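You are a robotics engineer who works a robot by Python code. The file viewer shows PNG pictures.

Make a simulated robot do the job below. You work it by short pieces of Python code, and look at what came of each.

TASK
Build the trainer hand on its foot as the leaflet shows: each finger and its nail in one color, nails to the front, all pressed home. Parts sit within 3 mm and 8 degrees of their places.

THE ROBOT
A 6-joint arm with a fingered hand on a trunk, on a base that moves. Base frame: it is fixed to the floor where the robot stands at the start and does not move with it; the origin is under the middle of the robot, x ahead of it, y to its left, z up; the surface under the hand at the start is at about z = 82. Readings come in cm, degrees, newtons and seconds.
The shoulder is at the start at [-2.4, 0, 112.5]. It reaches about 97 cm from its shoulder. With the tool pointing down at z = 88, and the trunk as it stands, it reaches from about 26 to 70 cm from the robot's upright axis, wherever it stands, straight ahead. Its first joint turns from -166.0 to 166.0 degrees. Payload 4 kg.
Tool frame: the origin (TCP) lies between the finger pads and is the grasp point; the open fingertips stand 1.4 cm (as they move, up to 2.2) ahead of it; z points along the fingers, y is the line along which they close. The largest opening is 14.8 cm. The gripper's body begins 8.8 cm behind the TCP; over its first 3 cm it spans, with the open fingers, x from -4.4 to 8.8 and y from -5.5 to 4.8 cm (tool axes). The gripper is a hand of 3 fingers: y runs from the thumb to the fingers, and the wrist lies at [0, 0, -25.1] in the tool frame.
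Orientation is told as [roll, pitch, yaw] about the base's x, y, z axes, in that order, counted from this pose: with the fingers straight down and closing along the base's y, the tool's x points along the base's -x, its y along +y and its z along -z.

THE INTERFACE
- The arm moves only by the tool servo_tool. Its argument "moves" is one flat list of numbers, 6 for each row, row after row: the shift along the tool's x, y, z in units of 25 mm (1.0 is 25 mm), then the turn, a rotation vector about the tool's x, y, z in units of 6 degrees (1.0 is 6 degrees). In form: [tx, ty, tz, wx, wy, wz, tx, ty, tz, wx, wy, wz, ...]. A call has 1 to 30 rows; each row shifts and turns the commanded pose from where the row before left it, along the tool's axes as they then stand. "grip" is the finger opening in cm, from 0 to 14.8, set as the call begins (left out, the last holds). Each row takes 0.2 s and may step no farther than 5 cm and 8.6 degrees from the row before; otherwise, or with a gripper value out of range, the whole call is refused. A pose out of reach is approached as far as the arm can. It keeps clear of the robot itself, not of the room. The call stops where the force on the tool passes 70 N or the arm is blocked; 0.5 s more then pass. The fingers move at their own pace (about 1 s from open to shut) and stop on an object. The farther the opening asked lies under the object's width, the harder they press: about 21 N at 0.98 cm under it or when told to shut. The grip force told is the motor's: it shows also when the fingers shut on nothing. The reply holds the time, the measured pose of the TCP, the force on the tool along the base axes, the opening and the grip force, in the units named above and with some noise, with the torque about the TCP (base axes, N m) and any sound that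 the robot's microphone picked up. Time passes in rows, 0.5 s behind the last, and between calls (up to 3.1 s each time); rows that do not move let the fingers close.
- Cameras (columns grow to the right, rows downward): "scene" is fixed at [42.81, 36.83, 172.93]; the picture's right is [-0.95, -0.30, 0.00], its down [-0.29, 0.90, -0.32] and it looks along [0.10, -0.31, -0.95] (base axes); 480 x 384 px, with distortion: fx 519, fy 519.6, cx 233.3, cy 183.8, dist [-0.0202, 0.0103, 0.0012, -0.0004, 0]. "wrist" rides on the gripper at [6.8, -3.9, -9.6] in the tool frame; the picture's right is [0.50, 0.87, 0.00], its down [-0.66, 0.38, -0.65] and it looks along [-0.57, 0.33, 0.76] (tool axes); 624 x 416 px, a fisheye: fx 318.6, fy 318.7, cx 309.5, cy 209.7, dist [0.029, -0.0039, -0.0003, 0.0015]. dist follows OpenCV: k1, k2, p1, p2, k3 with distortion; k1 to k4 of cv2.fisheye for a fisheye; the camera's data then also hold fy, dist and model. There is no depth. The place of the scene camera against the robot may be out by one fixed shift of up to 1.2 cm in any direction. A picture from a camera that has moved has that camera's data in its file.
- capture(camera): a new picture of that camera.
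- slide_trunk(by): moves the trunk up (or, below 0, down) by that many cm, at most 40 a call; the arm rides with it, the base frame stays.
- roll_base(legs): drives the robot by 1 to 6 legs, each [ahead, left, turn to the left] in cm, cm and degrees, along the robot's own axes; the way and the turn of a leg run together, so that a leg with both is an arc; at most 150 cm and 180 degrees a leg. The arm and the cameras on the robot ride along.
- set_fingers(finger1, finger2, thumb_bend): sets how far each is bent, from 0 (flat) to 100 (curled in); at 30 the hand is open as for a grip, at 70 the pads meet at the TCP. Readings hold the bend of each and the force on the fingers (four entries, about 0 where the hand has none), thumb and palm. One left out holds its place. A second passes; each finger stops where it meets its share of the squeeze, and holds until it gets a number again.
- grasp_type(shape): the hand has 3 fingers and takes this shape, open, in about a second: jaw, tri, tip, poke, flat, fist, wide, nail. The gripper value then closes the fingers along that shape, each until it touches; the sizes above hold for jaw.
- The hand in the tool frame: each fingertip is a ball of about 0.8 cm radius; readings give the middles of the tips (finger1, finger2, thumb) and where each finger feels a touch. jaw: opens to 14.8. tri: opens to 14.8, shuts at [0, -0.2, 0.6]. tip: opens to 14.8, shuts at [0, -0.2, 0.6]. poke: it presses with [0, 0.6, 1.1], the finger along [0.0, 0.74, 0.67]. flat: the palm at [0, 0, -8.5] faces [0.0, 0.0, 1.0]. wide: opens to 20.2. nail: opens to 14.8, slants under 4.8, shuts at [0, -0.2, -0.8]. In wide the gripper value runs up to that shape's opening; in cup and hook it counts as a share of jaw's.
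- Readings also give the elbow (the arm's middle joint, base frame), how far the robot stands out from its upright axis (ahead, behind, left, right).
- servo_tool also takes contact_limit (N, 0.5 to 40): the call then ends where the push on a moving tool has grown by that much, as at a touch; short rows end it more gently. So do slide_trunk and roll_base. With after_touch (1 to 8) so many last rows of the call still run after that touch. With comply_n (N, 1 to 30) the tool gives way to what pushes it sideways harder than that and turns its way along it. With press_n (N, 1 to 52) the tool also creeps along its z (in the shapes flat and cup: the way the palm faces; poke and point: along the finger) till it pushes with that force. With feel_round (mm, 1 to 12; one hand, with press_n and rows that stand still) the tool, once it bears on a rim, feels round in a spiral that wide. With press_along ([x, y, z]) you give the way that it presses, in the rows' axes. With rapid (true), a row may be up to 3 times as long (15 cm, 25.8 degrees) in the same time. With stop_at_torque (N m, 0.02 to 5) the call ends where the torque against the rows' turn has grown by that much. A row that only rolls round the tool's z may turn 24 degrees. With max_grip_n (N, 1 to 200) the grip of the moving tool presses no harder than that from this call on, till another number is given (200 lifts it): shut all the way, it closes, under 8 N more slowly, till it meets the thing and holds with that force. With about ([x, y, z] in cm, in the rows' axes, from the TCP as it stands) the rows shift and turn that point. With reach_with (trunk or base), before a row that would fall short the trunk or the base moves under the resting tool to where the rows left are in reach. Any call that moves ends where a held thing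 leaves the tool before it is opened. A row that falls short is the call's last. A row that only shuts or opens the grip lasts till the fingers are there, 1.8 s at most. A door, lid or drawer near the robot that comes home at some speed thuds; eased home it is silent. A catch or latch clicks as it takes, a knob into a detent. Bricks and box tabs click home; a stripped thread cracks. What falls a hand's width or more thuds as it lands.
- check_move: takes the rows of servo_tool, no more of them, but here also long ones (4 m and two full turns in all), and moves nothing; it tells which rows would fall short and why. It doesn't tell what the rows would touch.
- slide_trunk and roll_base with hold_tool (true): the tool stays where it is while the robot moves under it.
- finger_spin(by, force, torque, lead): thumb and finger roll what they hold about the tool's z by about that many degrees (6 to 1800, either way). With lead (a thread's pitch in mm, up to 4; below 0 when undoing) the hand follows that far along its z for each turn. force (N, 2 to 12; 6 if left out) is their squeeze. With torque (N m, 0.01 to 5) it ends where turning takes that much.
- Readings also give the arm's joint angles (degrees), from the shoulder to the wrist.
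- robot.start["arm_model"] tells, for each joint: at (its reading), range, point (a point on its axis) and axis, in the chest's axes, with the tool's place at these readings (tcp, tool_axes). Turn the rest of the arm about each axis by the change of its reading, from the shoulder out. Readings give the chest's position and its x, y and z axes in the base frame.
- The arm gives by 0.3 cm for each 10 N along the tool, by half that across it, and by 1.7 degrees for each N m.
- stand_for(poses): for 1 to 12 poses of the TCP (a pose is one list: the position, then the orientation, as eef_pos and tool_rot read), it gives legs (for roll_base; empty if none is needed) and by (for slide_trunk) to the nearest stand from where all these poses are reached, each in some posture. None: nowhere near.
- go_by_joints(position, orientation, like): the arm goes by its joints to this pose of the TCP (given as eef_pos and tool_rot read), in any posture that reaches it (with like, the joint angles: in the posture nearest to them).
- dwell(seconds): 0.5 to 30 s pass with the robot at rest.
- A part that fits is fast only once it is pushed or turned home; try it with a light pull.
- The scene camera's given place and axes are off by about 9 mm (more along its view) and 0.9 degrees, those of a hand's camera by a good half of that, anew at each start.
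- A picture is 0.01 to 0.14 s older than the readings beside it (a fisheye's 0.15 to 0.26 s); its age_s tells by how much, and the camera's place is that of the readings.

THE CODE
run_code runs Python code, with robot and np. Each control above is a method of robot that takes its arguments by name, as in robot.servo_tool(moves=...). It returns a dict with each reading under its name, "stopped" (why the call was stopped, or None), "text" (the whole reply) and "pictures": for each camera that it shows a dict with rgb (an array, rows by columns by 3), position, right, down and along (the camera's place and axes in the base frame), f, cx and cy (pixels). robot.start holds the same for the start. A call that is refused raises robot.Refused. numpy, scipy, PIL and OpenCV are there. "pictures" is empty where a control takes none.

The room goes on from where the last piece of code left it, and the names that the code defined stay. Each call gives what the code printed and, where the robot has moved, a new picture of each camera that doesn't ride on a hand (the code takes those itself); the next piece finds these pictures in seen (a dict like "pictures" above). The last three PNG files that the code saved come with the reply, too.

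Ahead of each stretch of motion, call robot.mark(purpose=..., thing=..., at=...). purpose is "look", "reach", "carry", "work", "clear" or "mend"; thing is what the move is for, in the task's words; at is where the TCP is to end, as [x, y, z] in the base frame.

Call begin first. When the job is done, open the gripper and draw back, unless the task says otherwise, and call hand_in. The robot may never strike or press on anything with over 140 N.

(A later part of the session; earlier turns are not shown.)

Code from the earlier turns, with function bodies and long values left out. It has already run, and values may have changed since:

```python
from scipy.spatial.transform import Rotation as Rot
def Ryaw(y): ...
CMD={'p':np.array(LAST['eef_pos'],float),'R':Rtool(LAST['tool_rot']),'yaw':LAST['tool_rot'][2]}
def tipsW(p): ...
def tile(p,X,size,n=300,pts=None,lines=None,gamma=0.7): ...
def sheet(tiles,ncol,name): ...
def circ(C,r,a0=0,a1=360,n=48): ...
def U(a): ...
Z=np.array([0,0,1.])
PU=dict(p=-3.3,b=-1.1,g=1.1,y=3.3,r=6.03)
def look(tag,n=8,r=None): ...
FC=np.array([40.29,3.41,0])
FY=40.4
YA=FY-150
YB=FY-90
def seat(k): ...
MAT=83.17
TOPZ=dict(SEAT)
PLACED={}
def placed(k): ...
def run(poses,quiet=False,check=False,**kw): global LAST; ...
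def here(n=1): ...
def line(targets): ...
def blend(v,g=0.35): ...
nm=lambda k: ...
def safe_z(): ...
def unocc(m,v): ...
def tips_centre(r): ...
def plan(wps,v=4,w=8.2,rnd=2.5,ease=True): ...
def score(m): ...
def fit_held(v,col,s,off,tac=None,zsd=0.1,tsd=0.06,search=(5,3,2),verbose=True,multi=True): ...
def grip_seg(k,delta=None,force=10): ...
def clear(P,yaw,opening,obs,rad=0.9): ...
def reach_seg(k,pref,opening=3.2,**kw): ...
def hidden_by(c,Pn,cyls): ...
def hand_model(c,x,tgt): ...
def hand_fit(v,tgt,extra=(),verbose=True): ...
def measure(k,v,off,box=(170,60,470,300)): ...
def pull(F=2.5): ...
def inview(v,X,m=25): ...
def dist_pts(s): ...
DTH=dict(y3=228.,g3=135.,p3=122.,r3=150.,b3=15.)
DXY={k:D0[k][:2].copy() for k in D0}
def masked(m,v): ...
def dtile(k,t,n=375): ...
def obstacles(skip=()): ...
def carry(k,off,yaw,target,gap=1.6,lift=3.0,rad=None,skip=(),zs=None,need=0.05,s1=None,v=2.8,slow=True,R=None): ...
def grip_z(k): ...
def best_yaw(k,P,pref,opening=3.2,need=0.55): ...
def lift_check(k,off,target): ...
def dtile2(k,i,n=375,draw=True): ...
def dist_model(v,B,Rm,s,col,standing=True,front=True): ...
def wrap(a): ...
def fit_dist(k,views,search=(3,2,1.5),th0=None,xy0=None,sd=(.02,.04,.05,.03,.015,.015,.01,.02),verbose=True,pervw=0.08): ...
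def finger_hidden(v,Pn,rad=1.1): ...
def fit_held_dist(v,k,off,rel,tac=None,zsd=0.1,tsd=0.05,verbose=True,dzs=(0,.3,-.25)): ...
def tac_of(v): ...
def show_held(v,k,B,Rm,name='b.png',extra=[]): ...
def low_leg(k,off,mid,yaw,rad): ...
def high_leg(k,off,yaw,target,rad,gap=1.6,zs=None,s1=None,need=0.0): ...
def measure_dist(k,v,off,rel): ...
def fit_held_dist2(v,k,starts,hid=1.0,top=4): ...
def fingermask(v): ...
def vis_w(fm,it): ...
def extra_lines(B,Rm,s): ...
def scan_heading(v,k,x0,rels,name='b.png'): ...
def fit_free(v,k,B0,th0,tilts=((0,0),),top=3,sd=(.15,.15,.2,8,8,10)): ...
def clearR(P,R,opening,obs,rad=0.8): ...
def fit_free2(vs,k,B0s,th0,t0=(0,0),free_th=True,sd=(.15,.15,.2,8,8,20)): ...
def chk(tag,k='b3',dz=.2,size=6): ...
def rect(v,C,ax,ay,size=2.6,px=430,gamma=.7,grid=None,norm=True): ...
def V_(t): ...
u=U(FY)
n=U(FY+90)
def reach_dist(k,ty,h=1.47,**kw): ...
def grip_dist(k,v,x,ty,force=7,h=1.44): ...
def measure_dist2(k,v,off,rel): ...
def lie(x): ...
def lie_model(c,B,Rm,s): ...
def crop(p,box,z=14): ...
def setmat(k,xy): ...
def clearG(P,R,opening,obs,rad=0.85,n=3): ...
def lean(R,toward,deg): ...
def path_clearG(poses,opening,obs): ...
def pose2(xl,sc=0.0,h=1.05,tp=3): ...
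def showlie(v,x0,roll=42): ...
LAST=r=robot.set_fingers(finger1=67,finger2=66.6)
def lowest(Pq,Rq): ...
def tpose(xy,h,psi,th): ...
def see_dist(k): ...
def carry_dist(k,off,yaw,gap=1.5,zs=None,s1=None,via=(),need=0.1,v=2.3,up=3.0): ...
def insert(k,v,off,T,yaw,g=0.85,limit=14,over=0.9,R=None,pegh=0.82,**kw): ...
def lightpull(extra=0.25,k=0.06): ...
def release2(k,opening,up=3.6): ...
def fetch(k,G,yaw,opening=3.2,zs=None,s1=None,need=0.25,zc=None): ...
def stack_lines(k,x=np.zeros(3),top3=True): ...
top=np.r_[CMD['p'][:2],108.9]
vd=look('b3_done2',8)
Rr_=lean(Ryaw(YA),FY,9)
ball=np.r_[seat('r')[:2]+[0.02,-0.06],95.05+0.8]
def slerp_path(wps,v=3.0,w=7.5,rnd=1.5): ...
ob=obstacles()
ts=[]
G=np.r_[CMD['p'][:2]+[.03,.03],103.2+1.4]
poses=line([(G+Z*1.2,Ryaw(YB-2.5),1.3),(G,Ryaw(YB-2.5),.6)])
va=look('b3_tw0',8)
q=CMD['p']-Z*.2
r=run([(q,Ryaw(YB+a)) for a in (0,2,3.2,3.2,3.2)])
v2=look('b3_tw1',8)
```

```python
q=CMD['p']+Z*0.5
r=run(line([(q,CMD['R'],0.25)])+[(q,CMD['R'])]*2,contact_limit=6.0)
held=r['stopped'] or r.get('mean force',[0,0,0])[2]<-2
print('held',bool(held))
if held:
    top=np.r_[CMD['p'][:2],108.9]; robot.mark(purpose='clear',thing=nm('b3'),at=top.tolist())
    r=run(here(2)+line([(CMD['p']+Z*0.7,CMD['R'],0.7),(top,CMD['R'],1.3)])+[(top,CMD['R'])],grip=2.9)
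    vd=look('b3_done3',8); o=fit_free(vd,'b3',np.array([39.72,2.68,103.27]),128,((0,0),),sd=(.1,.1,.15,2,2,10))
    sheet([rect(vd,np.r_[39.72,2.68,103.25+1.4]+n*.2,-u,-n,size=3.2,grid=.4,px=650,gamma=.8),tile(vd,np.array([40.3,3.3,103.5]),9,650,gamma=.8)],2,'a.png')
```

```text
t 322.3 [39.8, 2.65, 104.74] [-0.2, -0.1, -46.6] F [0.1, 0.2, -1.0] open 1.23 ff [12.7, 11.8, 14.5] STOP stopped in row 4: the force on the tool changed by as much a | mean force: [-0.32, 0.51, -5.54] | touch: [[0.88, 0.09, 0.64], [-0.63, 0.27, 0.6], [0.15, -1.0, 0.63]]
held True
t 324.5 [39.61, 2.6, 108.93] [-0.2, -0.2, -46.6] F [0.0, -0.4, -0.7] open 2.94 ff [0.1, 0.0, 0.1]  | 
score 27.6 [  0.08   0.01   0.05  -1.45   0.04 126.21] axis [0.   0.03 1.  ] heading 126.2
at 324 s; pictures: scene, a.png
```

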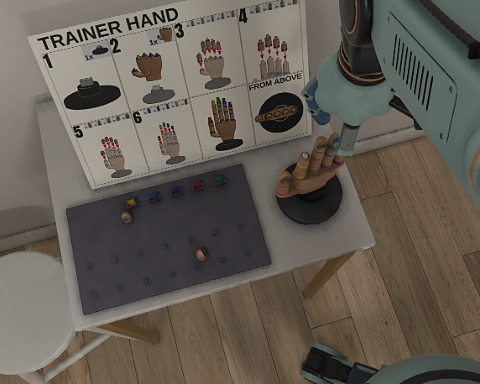

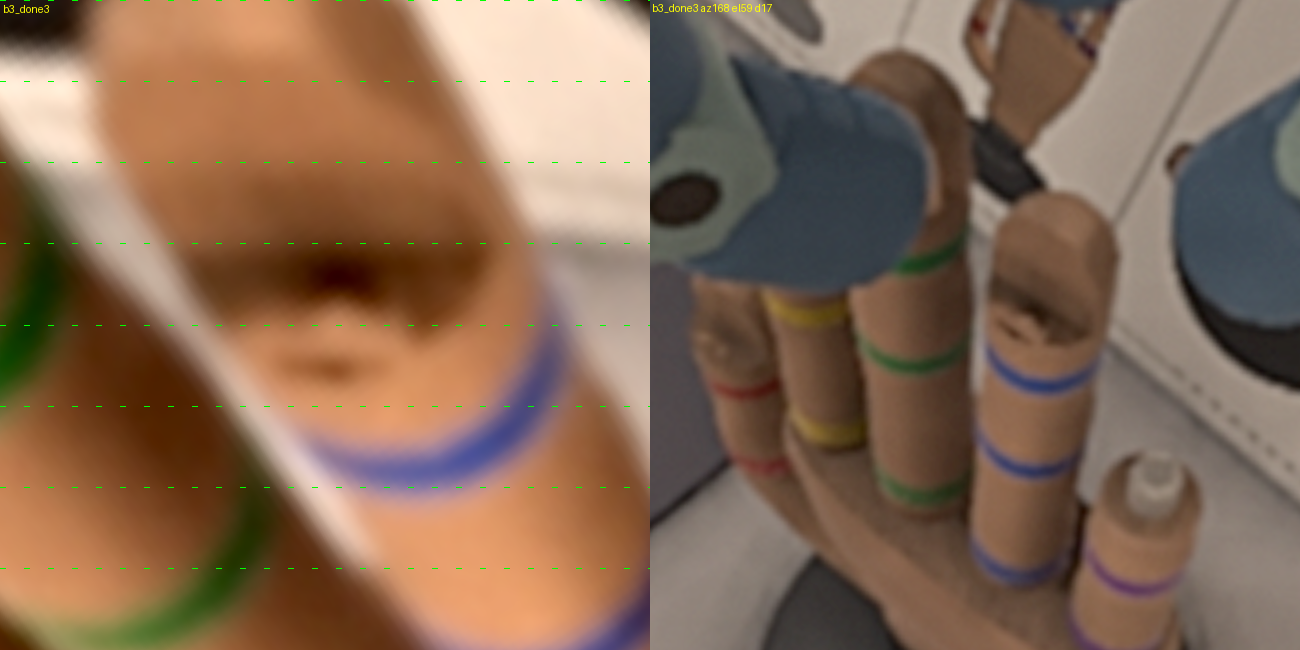

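```python
TOPZ['b']=103.22; placed('b3')
G=ball-Rr_[:,2]*.6
poses=slerp_path([(np.r_[G[:2]+U(FY)[:2]*.6,109.2],Ryaw(-90)),(G+[0,0,5]+U(FY)*.3,Rr_),(G,Rr_)])
print(path_clearG(poses,3.1,obstacles()),len(poses))
robot.mark(purpose='reach',thing=nm('r3'),at=G.tolist())
r=run(poses+[poses[-1]]*2,grip=3.1,check=True)
zr=PLACED.pop('r3'); TOPZ['r']=zr
v2,B2,Rm2,T=chk('r3_test','r3',dz=0.0,size=8); blend(v2); print(tipsW(v2)-B2)
```

```text
('Fr', 0.5) 13
t 327.6 [45.06, 7.42, 96.44] [-4.6, -8.1, -109.3] F [-0.2, 0.0, -0.2] open 3.1 ff [0.1, 0.0, 0.0]  | mean force: [-0.29, 0.32, 0.08]
fit [ 0.11  0.04 -0.  ] n 74/386 med|e| 0.25
score 69.8 [ -0.04  -0.13  -0.07  -0.29   0.97 133.59] axis [0.02 0.   1.  ] heading 133.6
seat [44.97  7.34 95.05] tcp [45.06  7.4  96.44] cmd [44.95  7.3  96.44] B-T [-0.04 -0.13 -0.07] in tool [-0.01  0.06  1.48]
pose err [ 0.11  0.1  -0.  ] [ 0.11 -0.28  0.08]
[[ 1.83  1.71  0.42]
 [ 0.5  -2.15  1.17]
 [-2.18  0.88  1.04]]
at 328 s; pictures: scene, b.png
```

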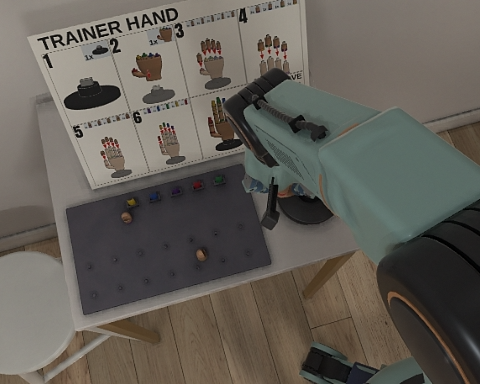

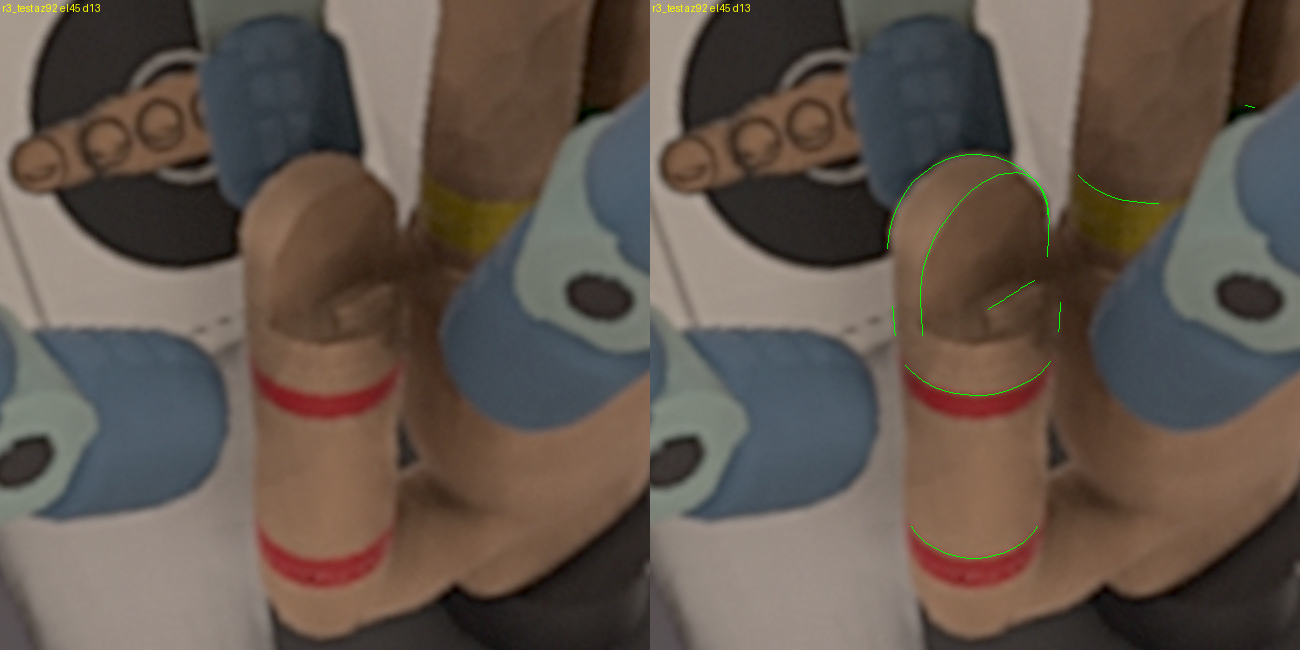

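```python
robot.mark(purpose='work',thing=nm('r3'),at=CMD['p'].tolist())
run(here(1),grip=0,max_grip_n=14,quiet=True); run(here(1))
q=CMD['p']+Z*0.42
r=run(line([(q,CMD['R'],0.21)])+[(q,CMD['R'])]*2,contact_limit=4.5)
v2,B2,Rm2,T=chk('r3_test2','r3',dz=0.0,size=8)
```

```text
t 329.4 [45.06, 7.46, 96.41] [-4.7, -8.1, -109.2] F [-1.0, 1.0, 0.9] open 1.57 ff [8.6, 8.4, 9.7]  | mean force: [-0.74, 1.1, 0.72] | touch: [[0.86, 0.5, 0.6], [-1.03, 0.44, 0.49], [0.02, -0.88, 0.54]]
t 330.6 [44.94, 7.24, 96.6] [-4.7, -8.1, -109.2] F [-0.9, 1.6, 0.3] open 1.55 ff [10.8, 10.6, 12.2] STOP stopped in row 3: the force on the tool changed by as much a | touch: [[0.87, 0.46, 0.66], [-0.97, 0.47, 0.51], [0.02, -0.85, 0.68]]
fit [ 0.11 -0.12  0.05] n 55/386 med|e| 0.24
score 53.2 [  0.08  -0.11  -0.04   2.25  -0.17 134.76] axis [-0.   -0.04  1.  ] heading 134.8
seat [44.97  7.18 95.1 ] tcp [45.03  7.3  96.61] cmd [44.99  7.33 96.61] B-T [ 0.08 -0.11 -0.04] in tool [0.01 0.23 1.55]
at 331 s; pictures: scene, b.png
```

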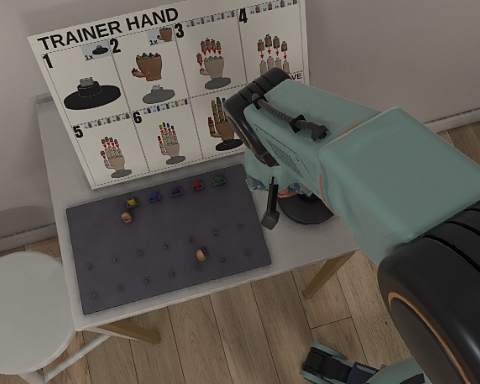

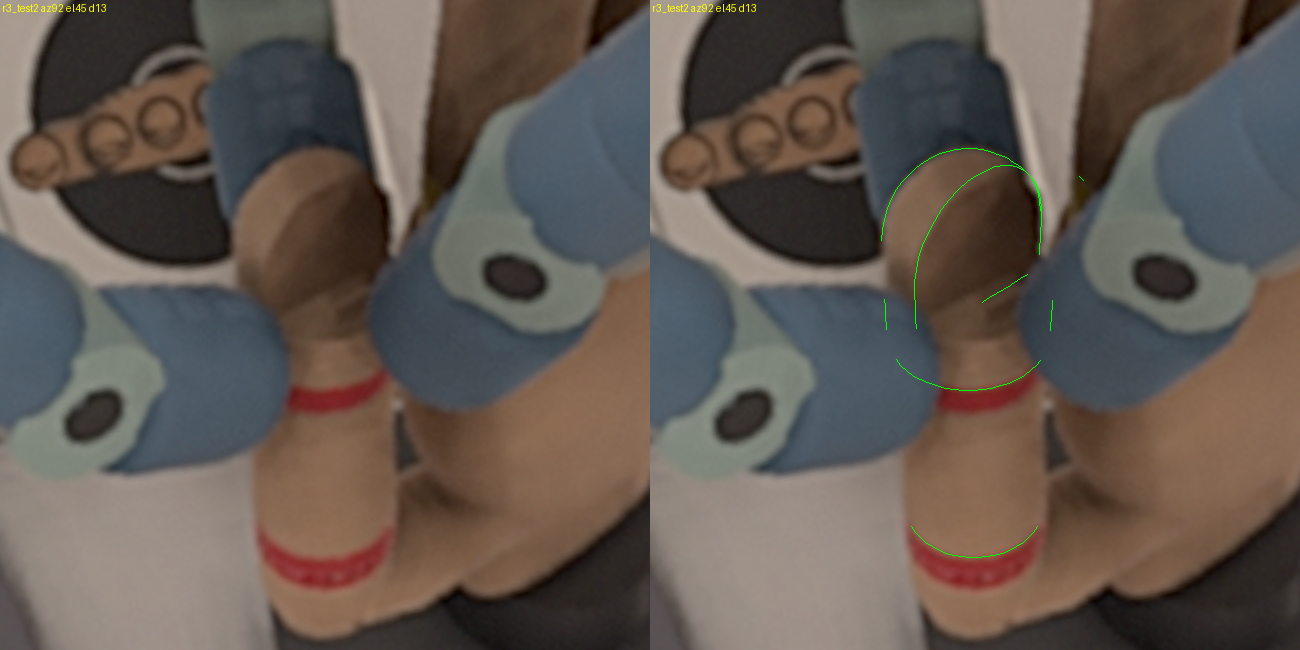

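```python
ts=[]
for t in ('r3_in','r3_pull','r3_done','r3_test','r3_test2'):
    w=V_(t); ts.append(rect(w,np.r_[44.93,7.2,95.0+1.65]+n*.0,-u,-n,size=3.6,grid=.4,px=430,gamma=.8))
ts.append(rect(V_('g3_in'),np.r_[41.13,4.06,104.0+1.65],-u,-n,size=3.6,grid=.4,px=430,gamma=.8))
sheet(ts,3,'a.png')
```

```text
at 331 s; pictures: a.png
```

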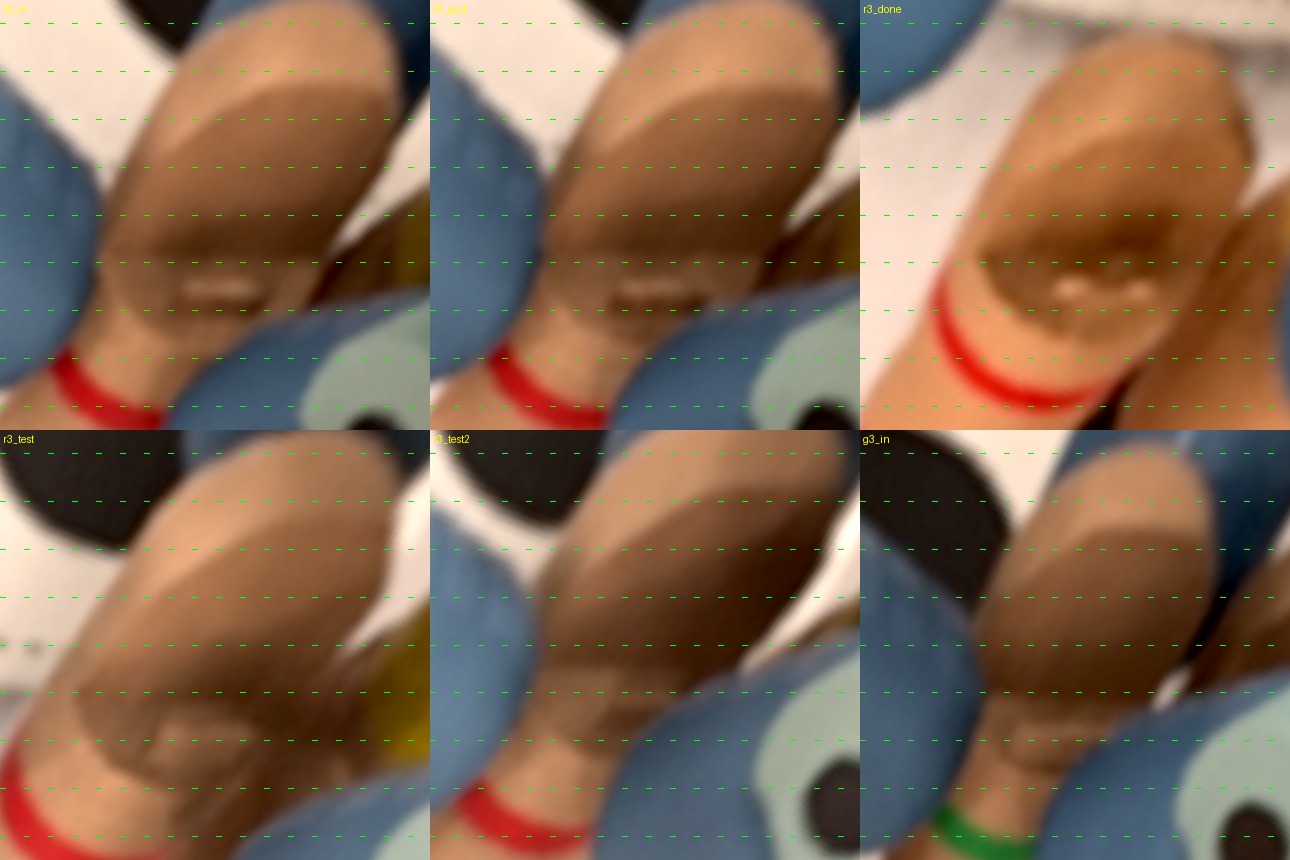

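```python
for t in ('r3_lie3','r3_lie4','r3_pinch3'):
    x=fit_dist('y3',[V_(t)],search=(5,3,1.5),pervw=1e-3)
setmat('y3',x[:2]); DTH['y3']=233.0
placed('r3'); ax=-CMD['R'][:,2]; p=CMD['p'].copy()
robot.mark(purpose='clear',thing=nm('r3'),at=(p+Z*3.3).tolist())
r=run(here(2)+line([(p+Z*0.7,CMD['R'],0.7),(p+Z*3.3+U(FY)*.2,CMD['R'],1.3)]),grip=3.1,quiet=True)
G=np.r_[DXY['y3'],MAT+1.47]; yp=DTH['y3']-240; op=2.9
poses=slerp_path([(CMD['p']+U(FY)*4+Z*.5,lean(Ryaw(-95),FY,6)),(G+Z*6,Ryaw(yp)),(G,Ryaw(yp))],v=3.5,w=8,rnd=2)
print(path_clearG(poses[:-3],op,obstacles(skip=('y3',))),path_clearG(poses,op,obstacles(skip=('y3',))),len(poses))
robot.mark(purpose='reach',thing=nm('y3'),at=G.tolist())
r=run(poses+[poses[-1]]*2,grip=op,check=True)
v,x=see_dist('y3')
```

```text
y3 xy [54.89 20.25] theta 234.7 shape [0.84 2.95 1.83 1.2  0.21 0.64 0.42 1.6 ] score 70
y3 xy [54.94 20.35] theta 234.7 shape [0.85 2.98 1.83 1.2  0.2  0.63 0.42 1.61] score 72
y3 xy [54.96 20.4 ] theta 233.7 shape [0.85 2.97 1.82 1.2  0.22 0.64 0.42 1.6 ] score 85
('Tr', 1.2) ('mat', 0.07) 18
t 336.9 [55.0, 20.37, 84.48] [-0.1, 0.0, -7.1] F [-0.1, -0.7, 0.1] open 2.9 ff [0.1, 0.1, 0.0]  | mean force: [-0.09, -0.62, -0.09]
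pose err [ 0.15  0.03 -0.1 ] [0.06 0.01 0.07]
y3 xy [54.95 20.47] theta 232.9 shape [0.83 2.97 1.84 1.2  0.22 0.63 0.42 1.61] score 73
offset from tcp [-0.15  0.04] from map [-0.01  0.07] theta change -0.10533445096913852 yaw now -7.073635307913979 height 1.3676045662326146
at 337 s; pictures: scene, a.png
```

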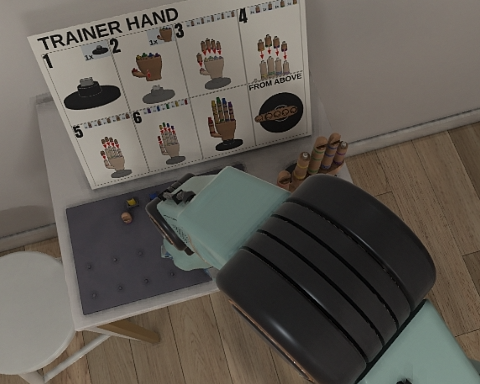

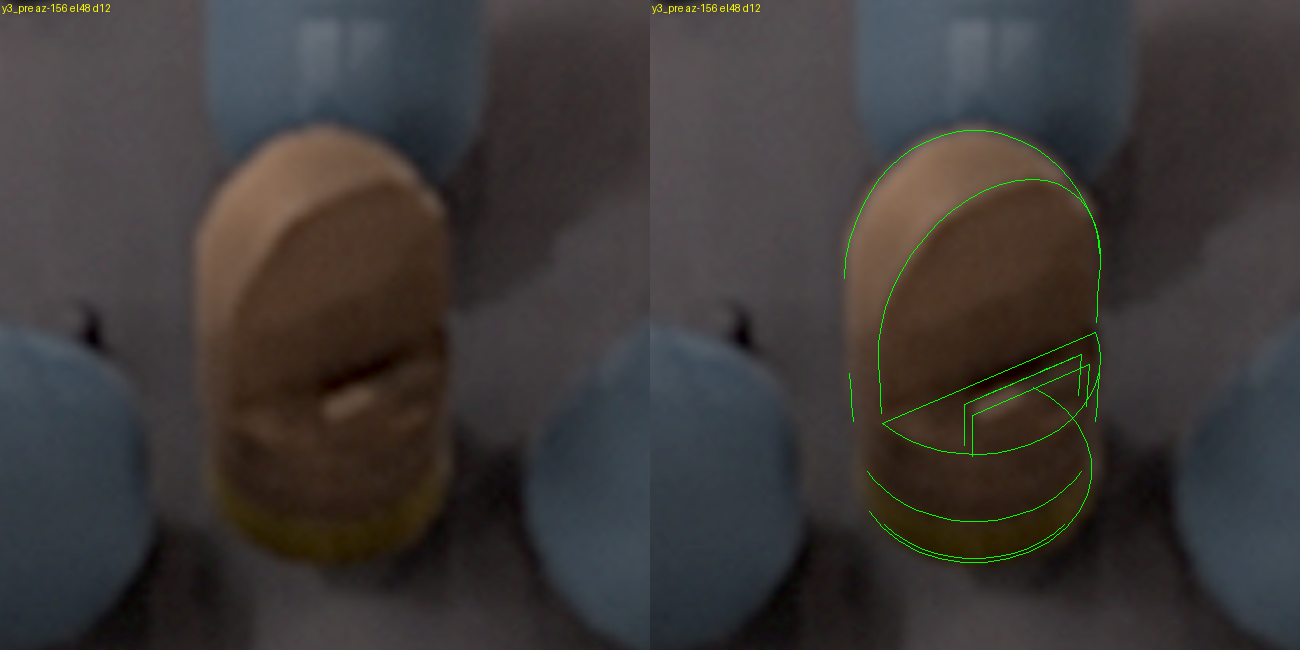

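```python
v,off,xx=grip_dist('y3',v,x,240,10,h=1.42); print(off,xx)
```

```text
t 337.6 [54.72, 20.44, 84.67] [-0.1, -0.1, -7.1] F [-0.7, 0.3, -0.3] open 2.9 ff [0.1, 0.1, 0.0]  | 
t 339.6 [54.71, 20.44, 84.66] [-0.1, 0.0, -7.1] F [0.8, 0.0, 0.6] open 1.31 ff [8.5, 9.1, 8.7]  | mean force: [0.27, 0.34, 0.34] | touch: [[0.6, 0.45, 0.54], [-0.91, 0.5, 0.53], [-0.14, -0.75, 0.58]]
9.9 [[1.16, 0.62, 0.5], [-1.33, 0.65, 0.47], [0.04, -1.31, 0.51]] [68.0, 67.0, 67.0]
pose err [-0.17  0.01  0.02] [0.09 0.06 0.05]
height 1.5112360003139003
held [ -0.2    0.12   1.36  -1.3    3.07 238.34] score 74 bottom in tool [-0.16  0.1   1.36]
[-0.16  0.1   1.36] [ -0.2    0.12   1.36  -1.3    3.07 238.34]
at 340 s; pictures: scene, b.png
```

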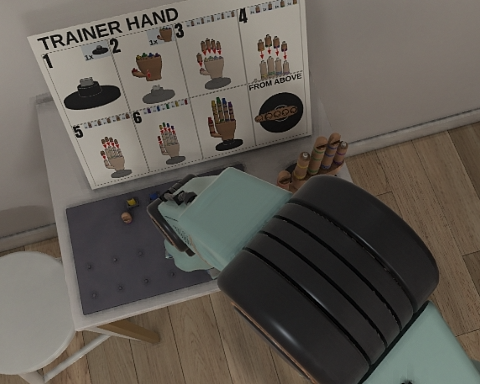

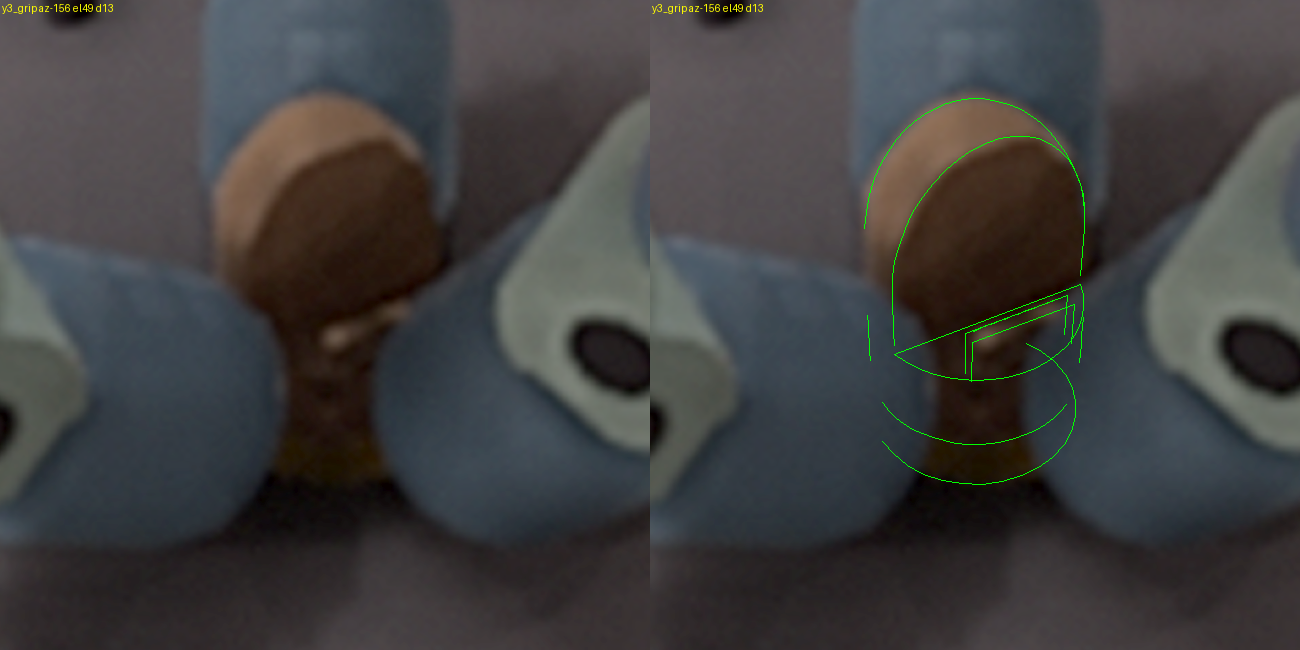

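```python
off[2]=1.42
v=carry_dist('y3',off,YA+0.5,zs=106.6,s1=4.5,via=[(np.array([53.5,16.5,MAT+8.0]),-45)],v=2.4)
off,T,xh,Rm=measure_dist2('y3',v,off,239)
```

```text
clearance (0.13, 'Fg', array([ 42.8,   5.7, 105.8])) rows 3 19
t 344.5 [42.58, 5.94, 105.69] [-0.5, -0.1, -109.2] F [0.2, 0.2, -0.1] open 1.29 ff [8.2, 9.4, 8.2]  | mean force: [-0.05, 0.03, -0.04] | touch: [[0.58, 0.5, 0.61], [-0.93, 0.44, 0.55], [-0.09, -0.91, 0.49]]
9.8 [[1.09, 0.73, 0.63], [-1.33, 0.75, 0.52], [0.04, -1.31, 0.51]] [68.0, 66.0, 67.0]
held [ -0.16   0.07   1.22  -1.86  -0.73 236.72] score 69 bottom in tool [-0.17  0.05  1.22]
fit [-0.02 -0.04 -0.02] n 140/344 med|e| 0.38
B [ 42.58   5.68 104.45] seat [ 42.78   5.51 102.81] move [ 0.2  -0.16 -1.64] pose err [-0.16  0.12 -0.08] bed heading 127.4 want 130.4 axis [0.04 0.   1.  ]
at 345 s; pictures: scene, a.png, b.png
```

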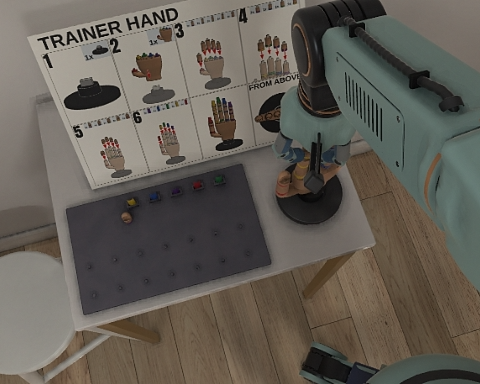

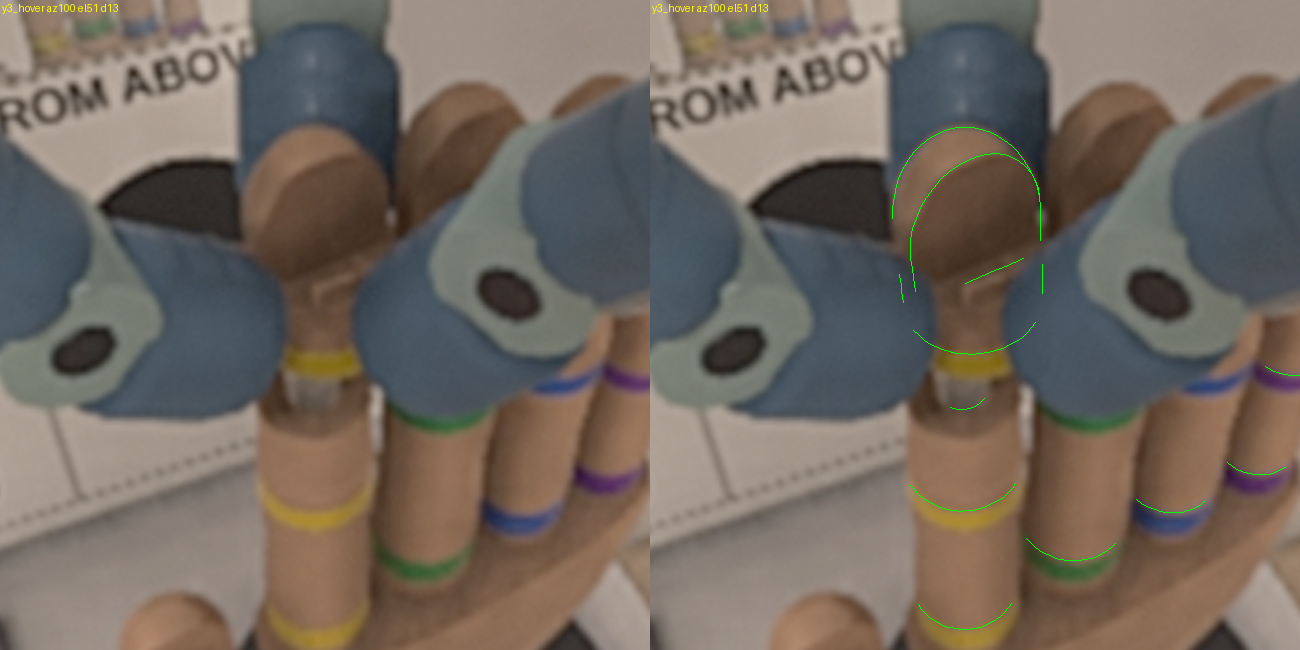

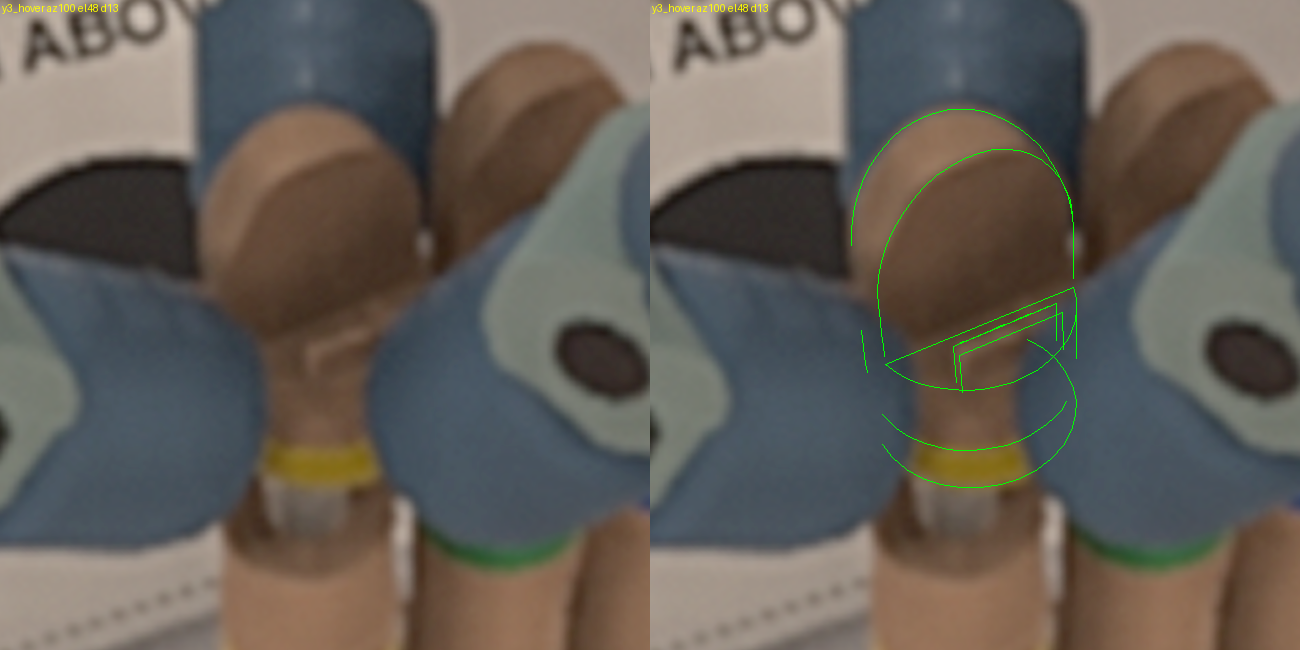

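```python
Rq=Rot.from_rotvec([0,-np.radians(1.3),0]).as_matrix()@Ryaw(YA+3)
r=insert('y3',v,off,T,None,g=0.85,limit=16,over=1.05,R=Rq,max_grip_n=15)
v2,B2,Rm2,T=chk('y3_in','y3',dz=0.1)
```

```text
t 347.3 [42.76, 5.53, 103.86] [1.0, 0.3, -106.8] F [0.4, 0.7, 3.2] open 1.38 ff [13.1, 15.1, 13.4] STOP stopped in row 10: the force on the tool changed by as much  | touch: [[0.6, 0.5, 0.5], [-0.72, 0.49, 0.38], [0.07, -0.69, 0.41]] | heard: snap
z over expected home -0.11
fit [ 0.   -0.12  0.02] n 132/344 med|e| 0.47
score 62.8 [  0.05   0.    -0.03   0.62   0.91 130.98] axis [ 0.02 -0.01  1.  ] heading 131.0
seat [ 42.8    5.43 102.85] tcp [ 42.8    5.58 103.92] cmd [ 42.89   5.59 103.92] B-T [0.05 0.   0.07] in tool [-0.12  0.08  1.  ]
at 347 s; pictures: scene, b.png
```

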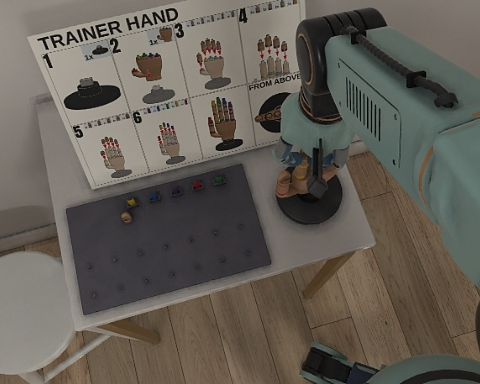

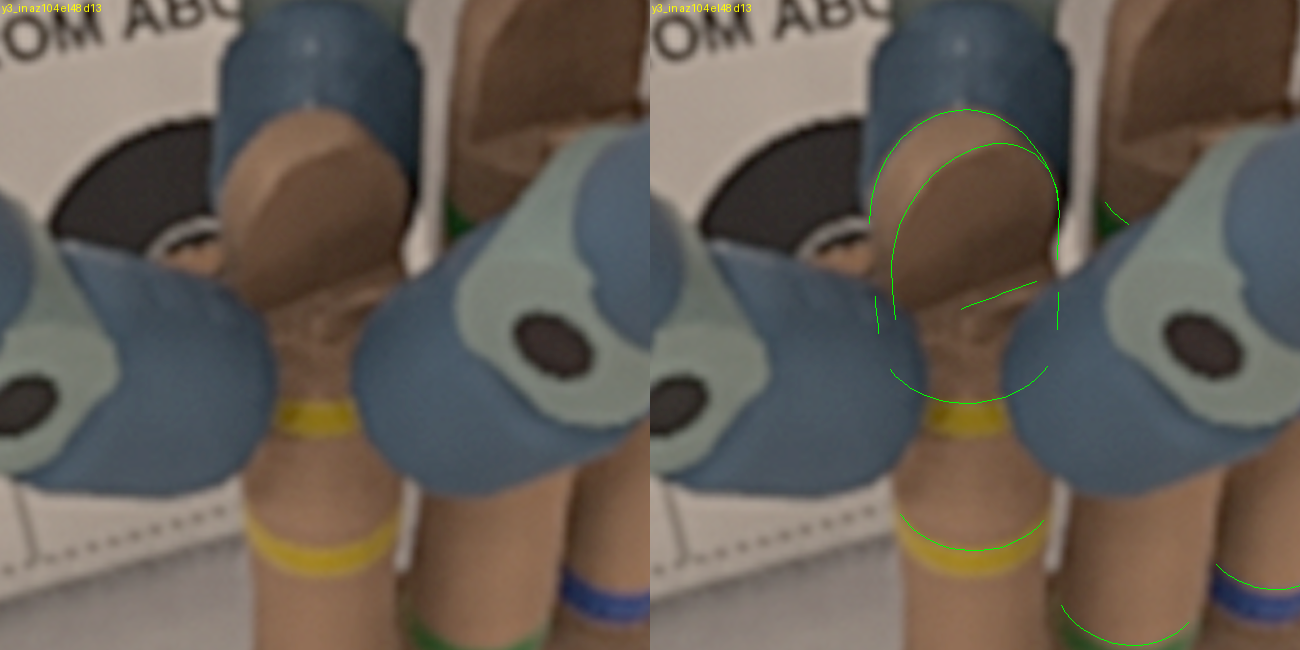

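```python
def pullcheck(d=0.5,F=4.0):
    fz=LAST['contact_force'][2]; q=CMD['p']+Z*d
    r=run(line([(q,CMD['R'],0.25)])+[(q,CMD['R'])]*2,contact_limit=max(fz,0)+F)
    held=bool(r['stopped'] or r.get('mean force',[0,0,0])[2]<-2.2) and 'pop' not in r['text']; print('held',held); return held
pullcheck(0.55)
v2,B2,Rm2,T=chk('y3_pull','y3',dz=0.0)
```

```text
t 348.7 [42.75, 5.62, 104.12] [1.0, 0.3, -106.8] F [-0.6, 0.8, -0.9] open 1.33 ff [12.5, 14.6, 12.3] STOP stopped in row 4: the force on the tool changed by as much a | touch: [[0.56, 0.56, 0.51], [-0.83, 0.53, 0.43], [-0.09, -0.78, 0.46]]
held True
fit [-0.05 -0.13  0.02] n 133/344 med|e| 0.40
score 62.3 [  0.05   0.02   0.2   -0.78   2.21 130.3 ] axis [0.04 0.01 1.  ] heading 130.3
seat [ 42.76   5.41 102.85] tcp [ 42.81   5.62 104.1 ] cmd [ 42.89   5.59 104.1 ] B-T [0.05 0.02 0.2 ] in tool [-0.18  0.03  1.06]
at 349 s; pictures: scene, b.png
```

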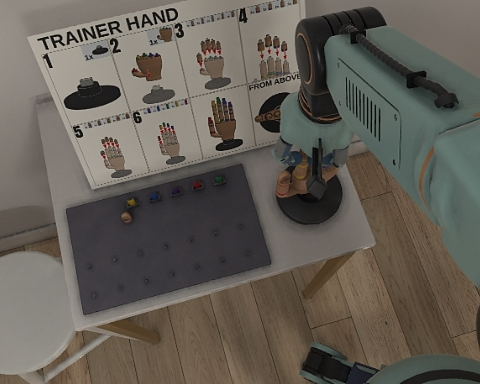

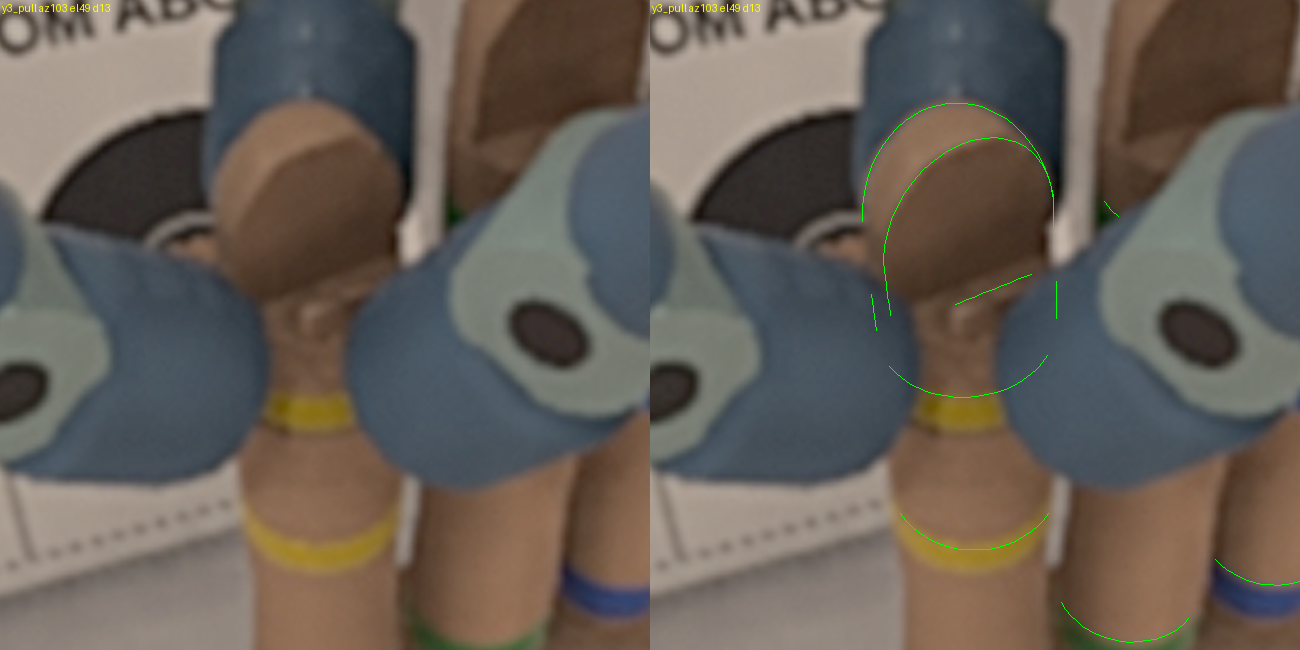

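```python
q=CMD['p']+[-0.1,-0.03,0]; Rq=Ryaw(YA+3)
r=run(line([(q-Z*.3,Rq,0.3),(q-Z*1.5,Rq,0.25)]),contact_limit=19,max_grip_n=19)
v2,B2,Rm2,T=chk('y3_in2','y3',dz=0.0); va=v2
pullcheck(0.6,4.5)
v2,B2,Rm2,T=chk('y3_pull2','y3',dz=0.0)
cy=FC+U(FY)*PU['y']+Z*102.5+[0,-.12,0]
sheet([tile(w,cy,7,650,gamma=.8,lines=[circ(np.r_[cy[:2],z],.85,50,170,20) for z in (101.05,103.35)]) for w in (va,v2)],2,'a.png')
```

```text
t 350.6 [42.79, 5.75, 103.27] [0.4, -0.2, -106.9] F [0.5, 0.3, 18.0] open 1.51 ff [18.4, 22.0, 17.5]  | touch: [[0.53, 0.56, 0.38], [-0.9, 0.54, 0.46], [-0.13, -0.71, 0.4]]
fit [ 0.07 -0.06 -0.03] n 120/344 med|e| 0.38
score 66.2 [ -0.03  -0.     0.01   0.83  -0.37 129.73] axis [-0.01 -0.01  1.  ] heading 129.7
seat [ 42.88   5.49 102.8 ] tcp [ 42.77   5.75 103.32] cmd [ 42.79   5.56 102.6 ] B-T [-0.03 -0.    0.01] in tool [-0.22  0.15  0.51]
t 351.7 [42.8, 5.67, 103.38] [0.0, 0.0, -106.9] F [1.2, 0.4, 4.7] open 1.39 ff [16.7, 19.4, 16.6]  | mean force: [0.77, 0.02, 4.4] | touch: [[0.62, 0.51, 0.47], [-0.86, 0.48, 0.35], [-0.11, -0.72, 0.44]]
held False
fit [ 0.08 -0.11 -0.01] n 123/344 med|e| 0.39
score 63.4 [ -0.05   0.01   0.05   1.81  -2.16 130.83] axis [-0.04 -0.03  1.  ] heading 130.9
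seat [ 42.89   5.44 102.82] tcp [ 42.72   5.67 103.4 ] cmd [ 42.79   5.56 103.2 ] B-T [-0.05  0.01  0.05] in tool [-0.17  0.17  0.53]
at 352 s; pictures: scene, b.png, a.png
```

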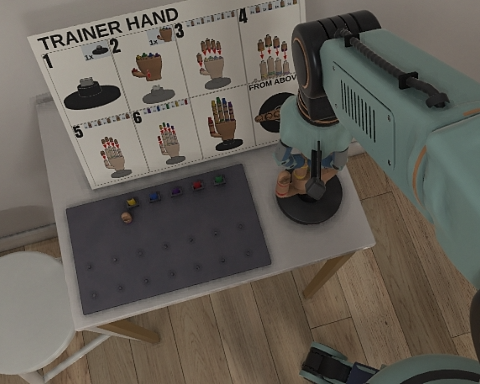

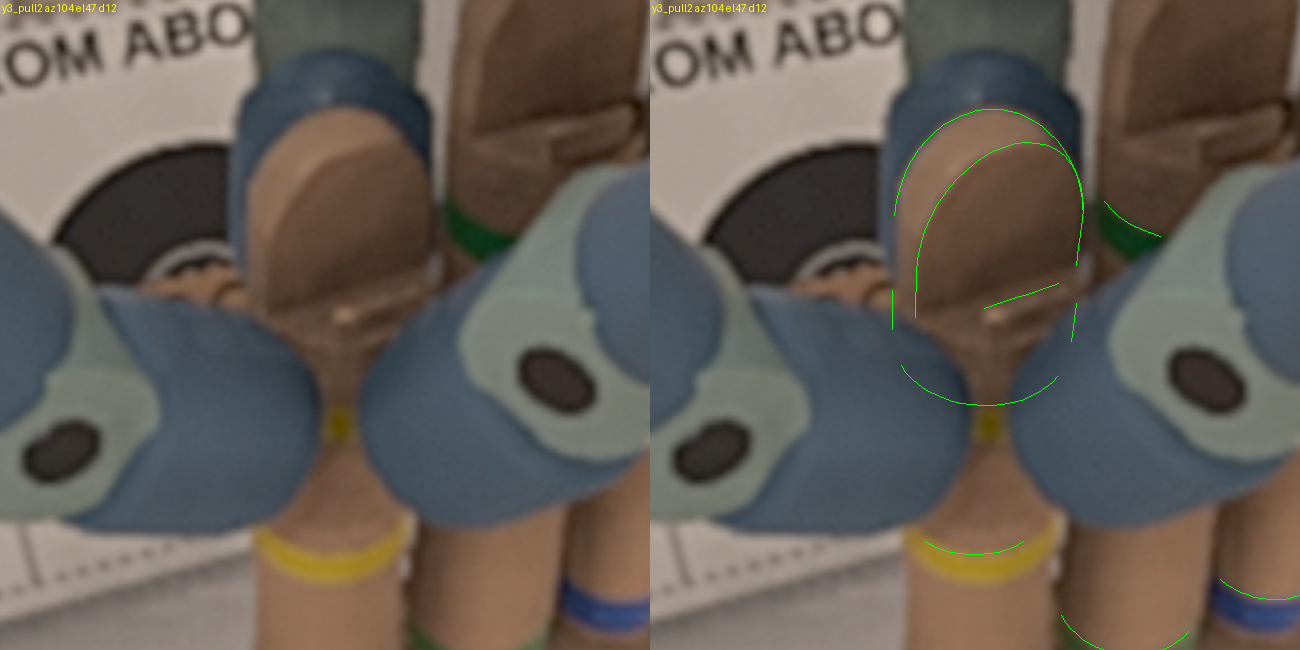

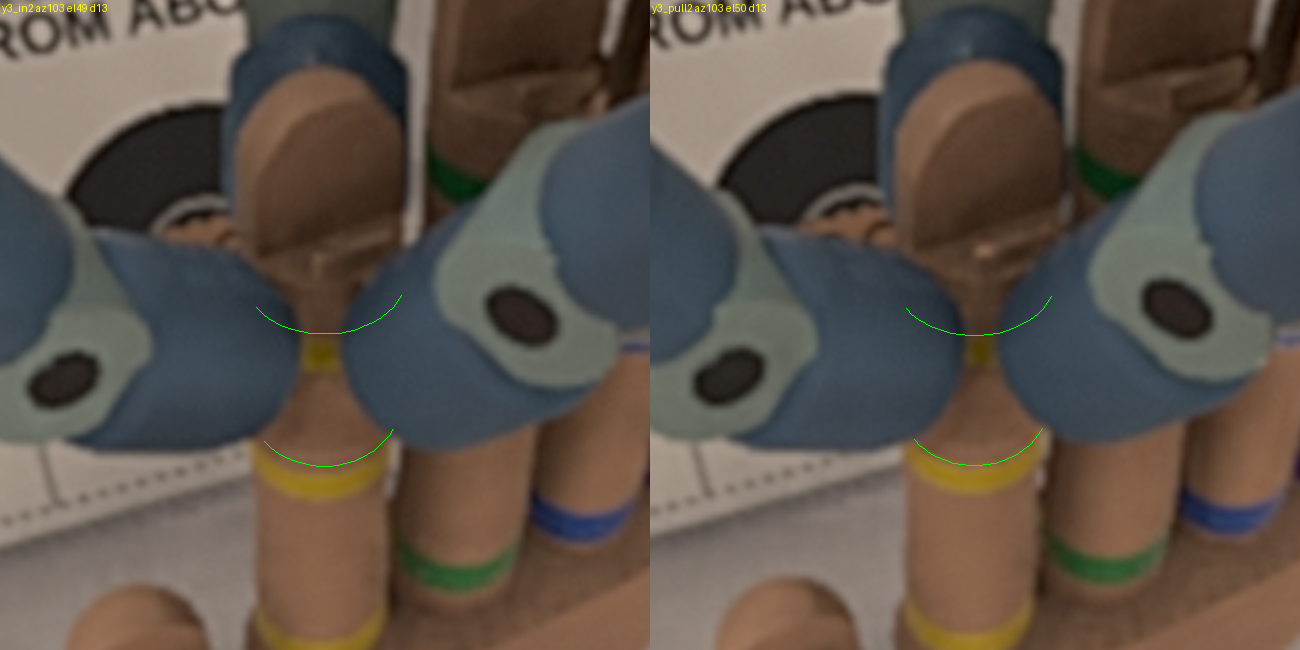

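```python
q=np.r_[CMD['p'][:2]+[.08,-.1],102.85+1.35]
r=run([(CMD['p']+Z*.2,CMD['R'])]+[(q,CMD['R'])]*2,grip=2.3,quiet=True)
run(here(1),grip=0,max_grip_n=14,quiet=True); run(here(1)); va=look('y3_t0',8)
pullcheck(0.42,4.5)
v2,B2,Rm2,T=chk('y3_t1','y3',dz=0.0)
sheet([tile(w,cy,7,650,gamma=.8,lines=[circ(np.r_[cy[:2],z],.85,50,170,20) for z in (101.05,103.35)]) for w in (va,v2)],2,'a.png')
```

```text
t 354.0 [42.84, 5.63, 104.1] [0.0, 0.1, -106.9] F [-0.5, -0.7, 0.8] open 1.27 ff [8.2, 8.8, 8.1]  | mean force: [0.19, 0.12, -0.08] | touch: [[0.59, 0.39, 0.59], [-0.76, 0.52, 0.57], [-0.06, -0.85, 0.47]]
t 355.2 [42.87, 5.62, 104.13] [0.0, 0.1, -106.9] F [0.5, 0.7, 0.6] open 1.26 ff [10.8, 12.3, 10.7] STOP stopped in row 3: the force on the tool changed by as much a | touch: [[0.61, 0.47, 0.49], [-0.89, 0.41, 0.56], [-0.07, -0.81, 0.56]]
held True
fit [ 0.12 -0.06 -0.01] n 134/344 med|e| 0.44
score 60.9 [  0.    -0.01   0.05   1.24  -0.7  130.67] axis [-0.01 -0.02  1.  ] heading 130.7
seat [ 42.92   5.49 102.82] tcp [ 42.88   5.61 104.15] cmd [ 42.87   5.46 104.15] B-T [ 0.   -0.01  0.05] in tool [-0.12  0.08  1.27]
at 355 s; pictures: scene, b.png, a.png
```

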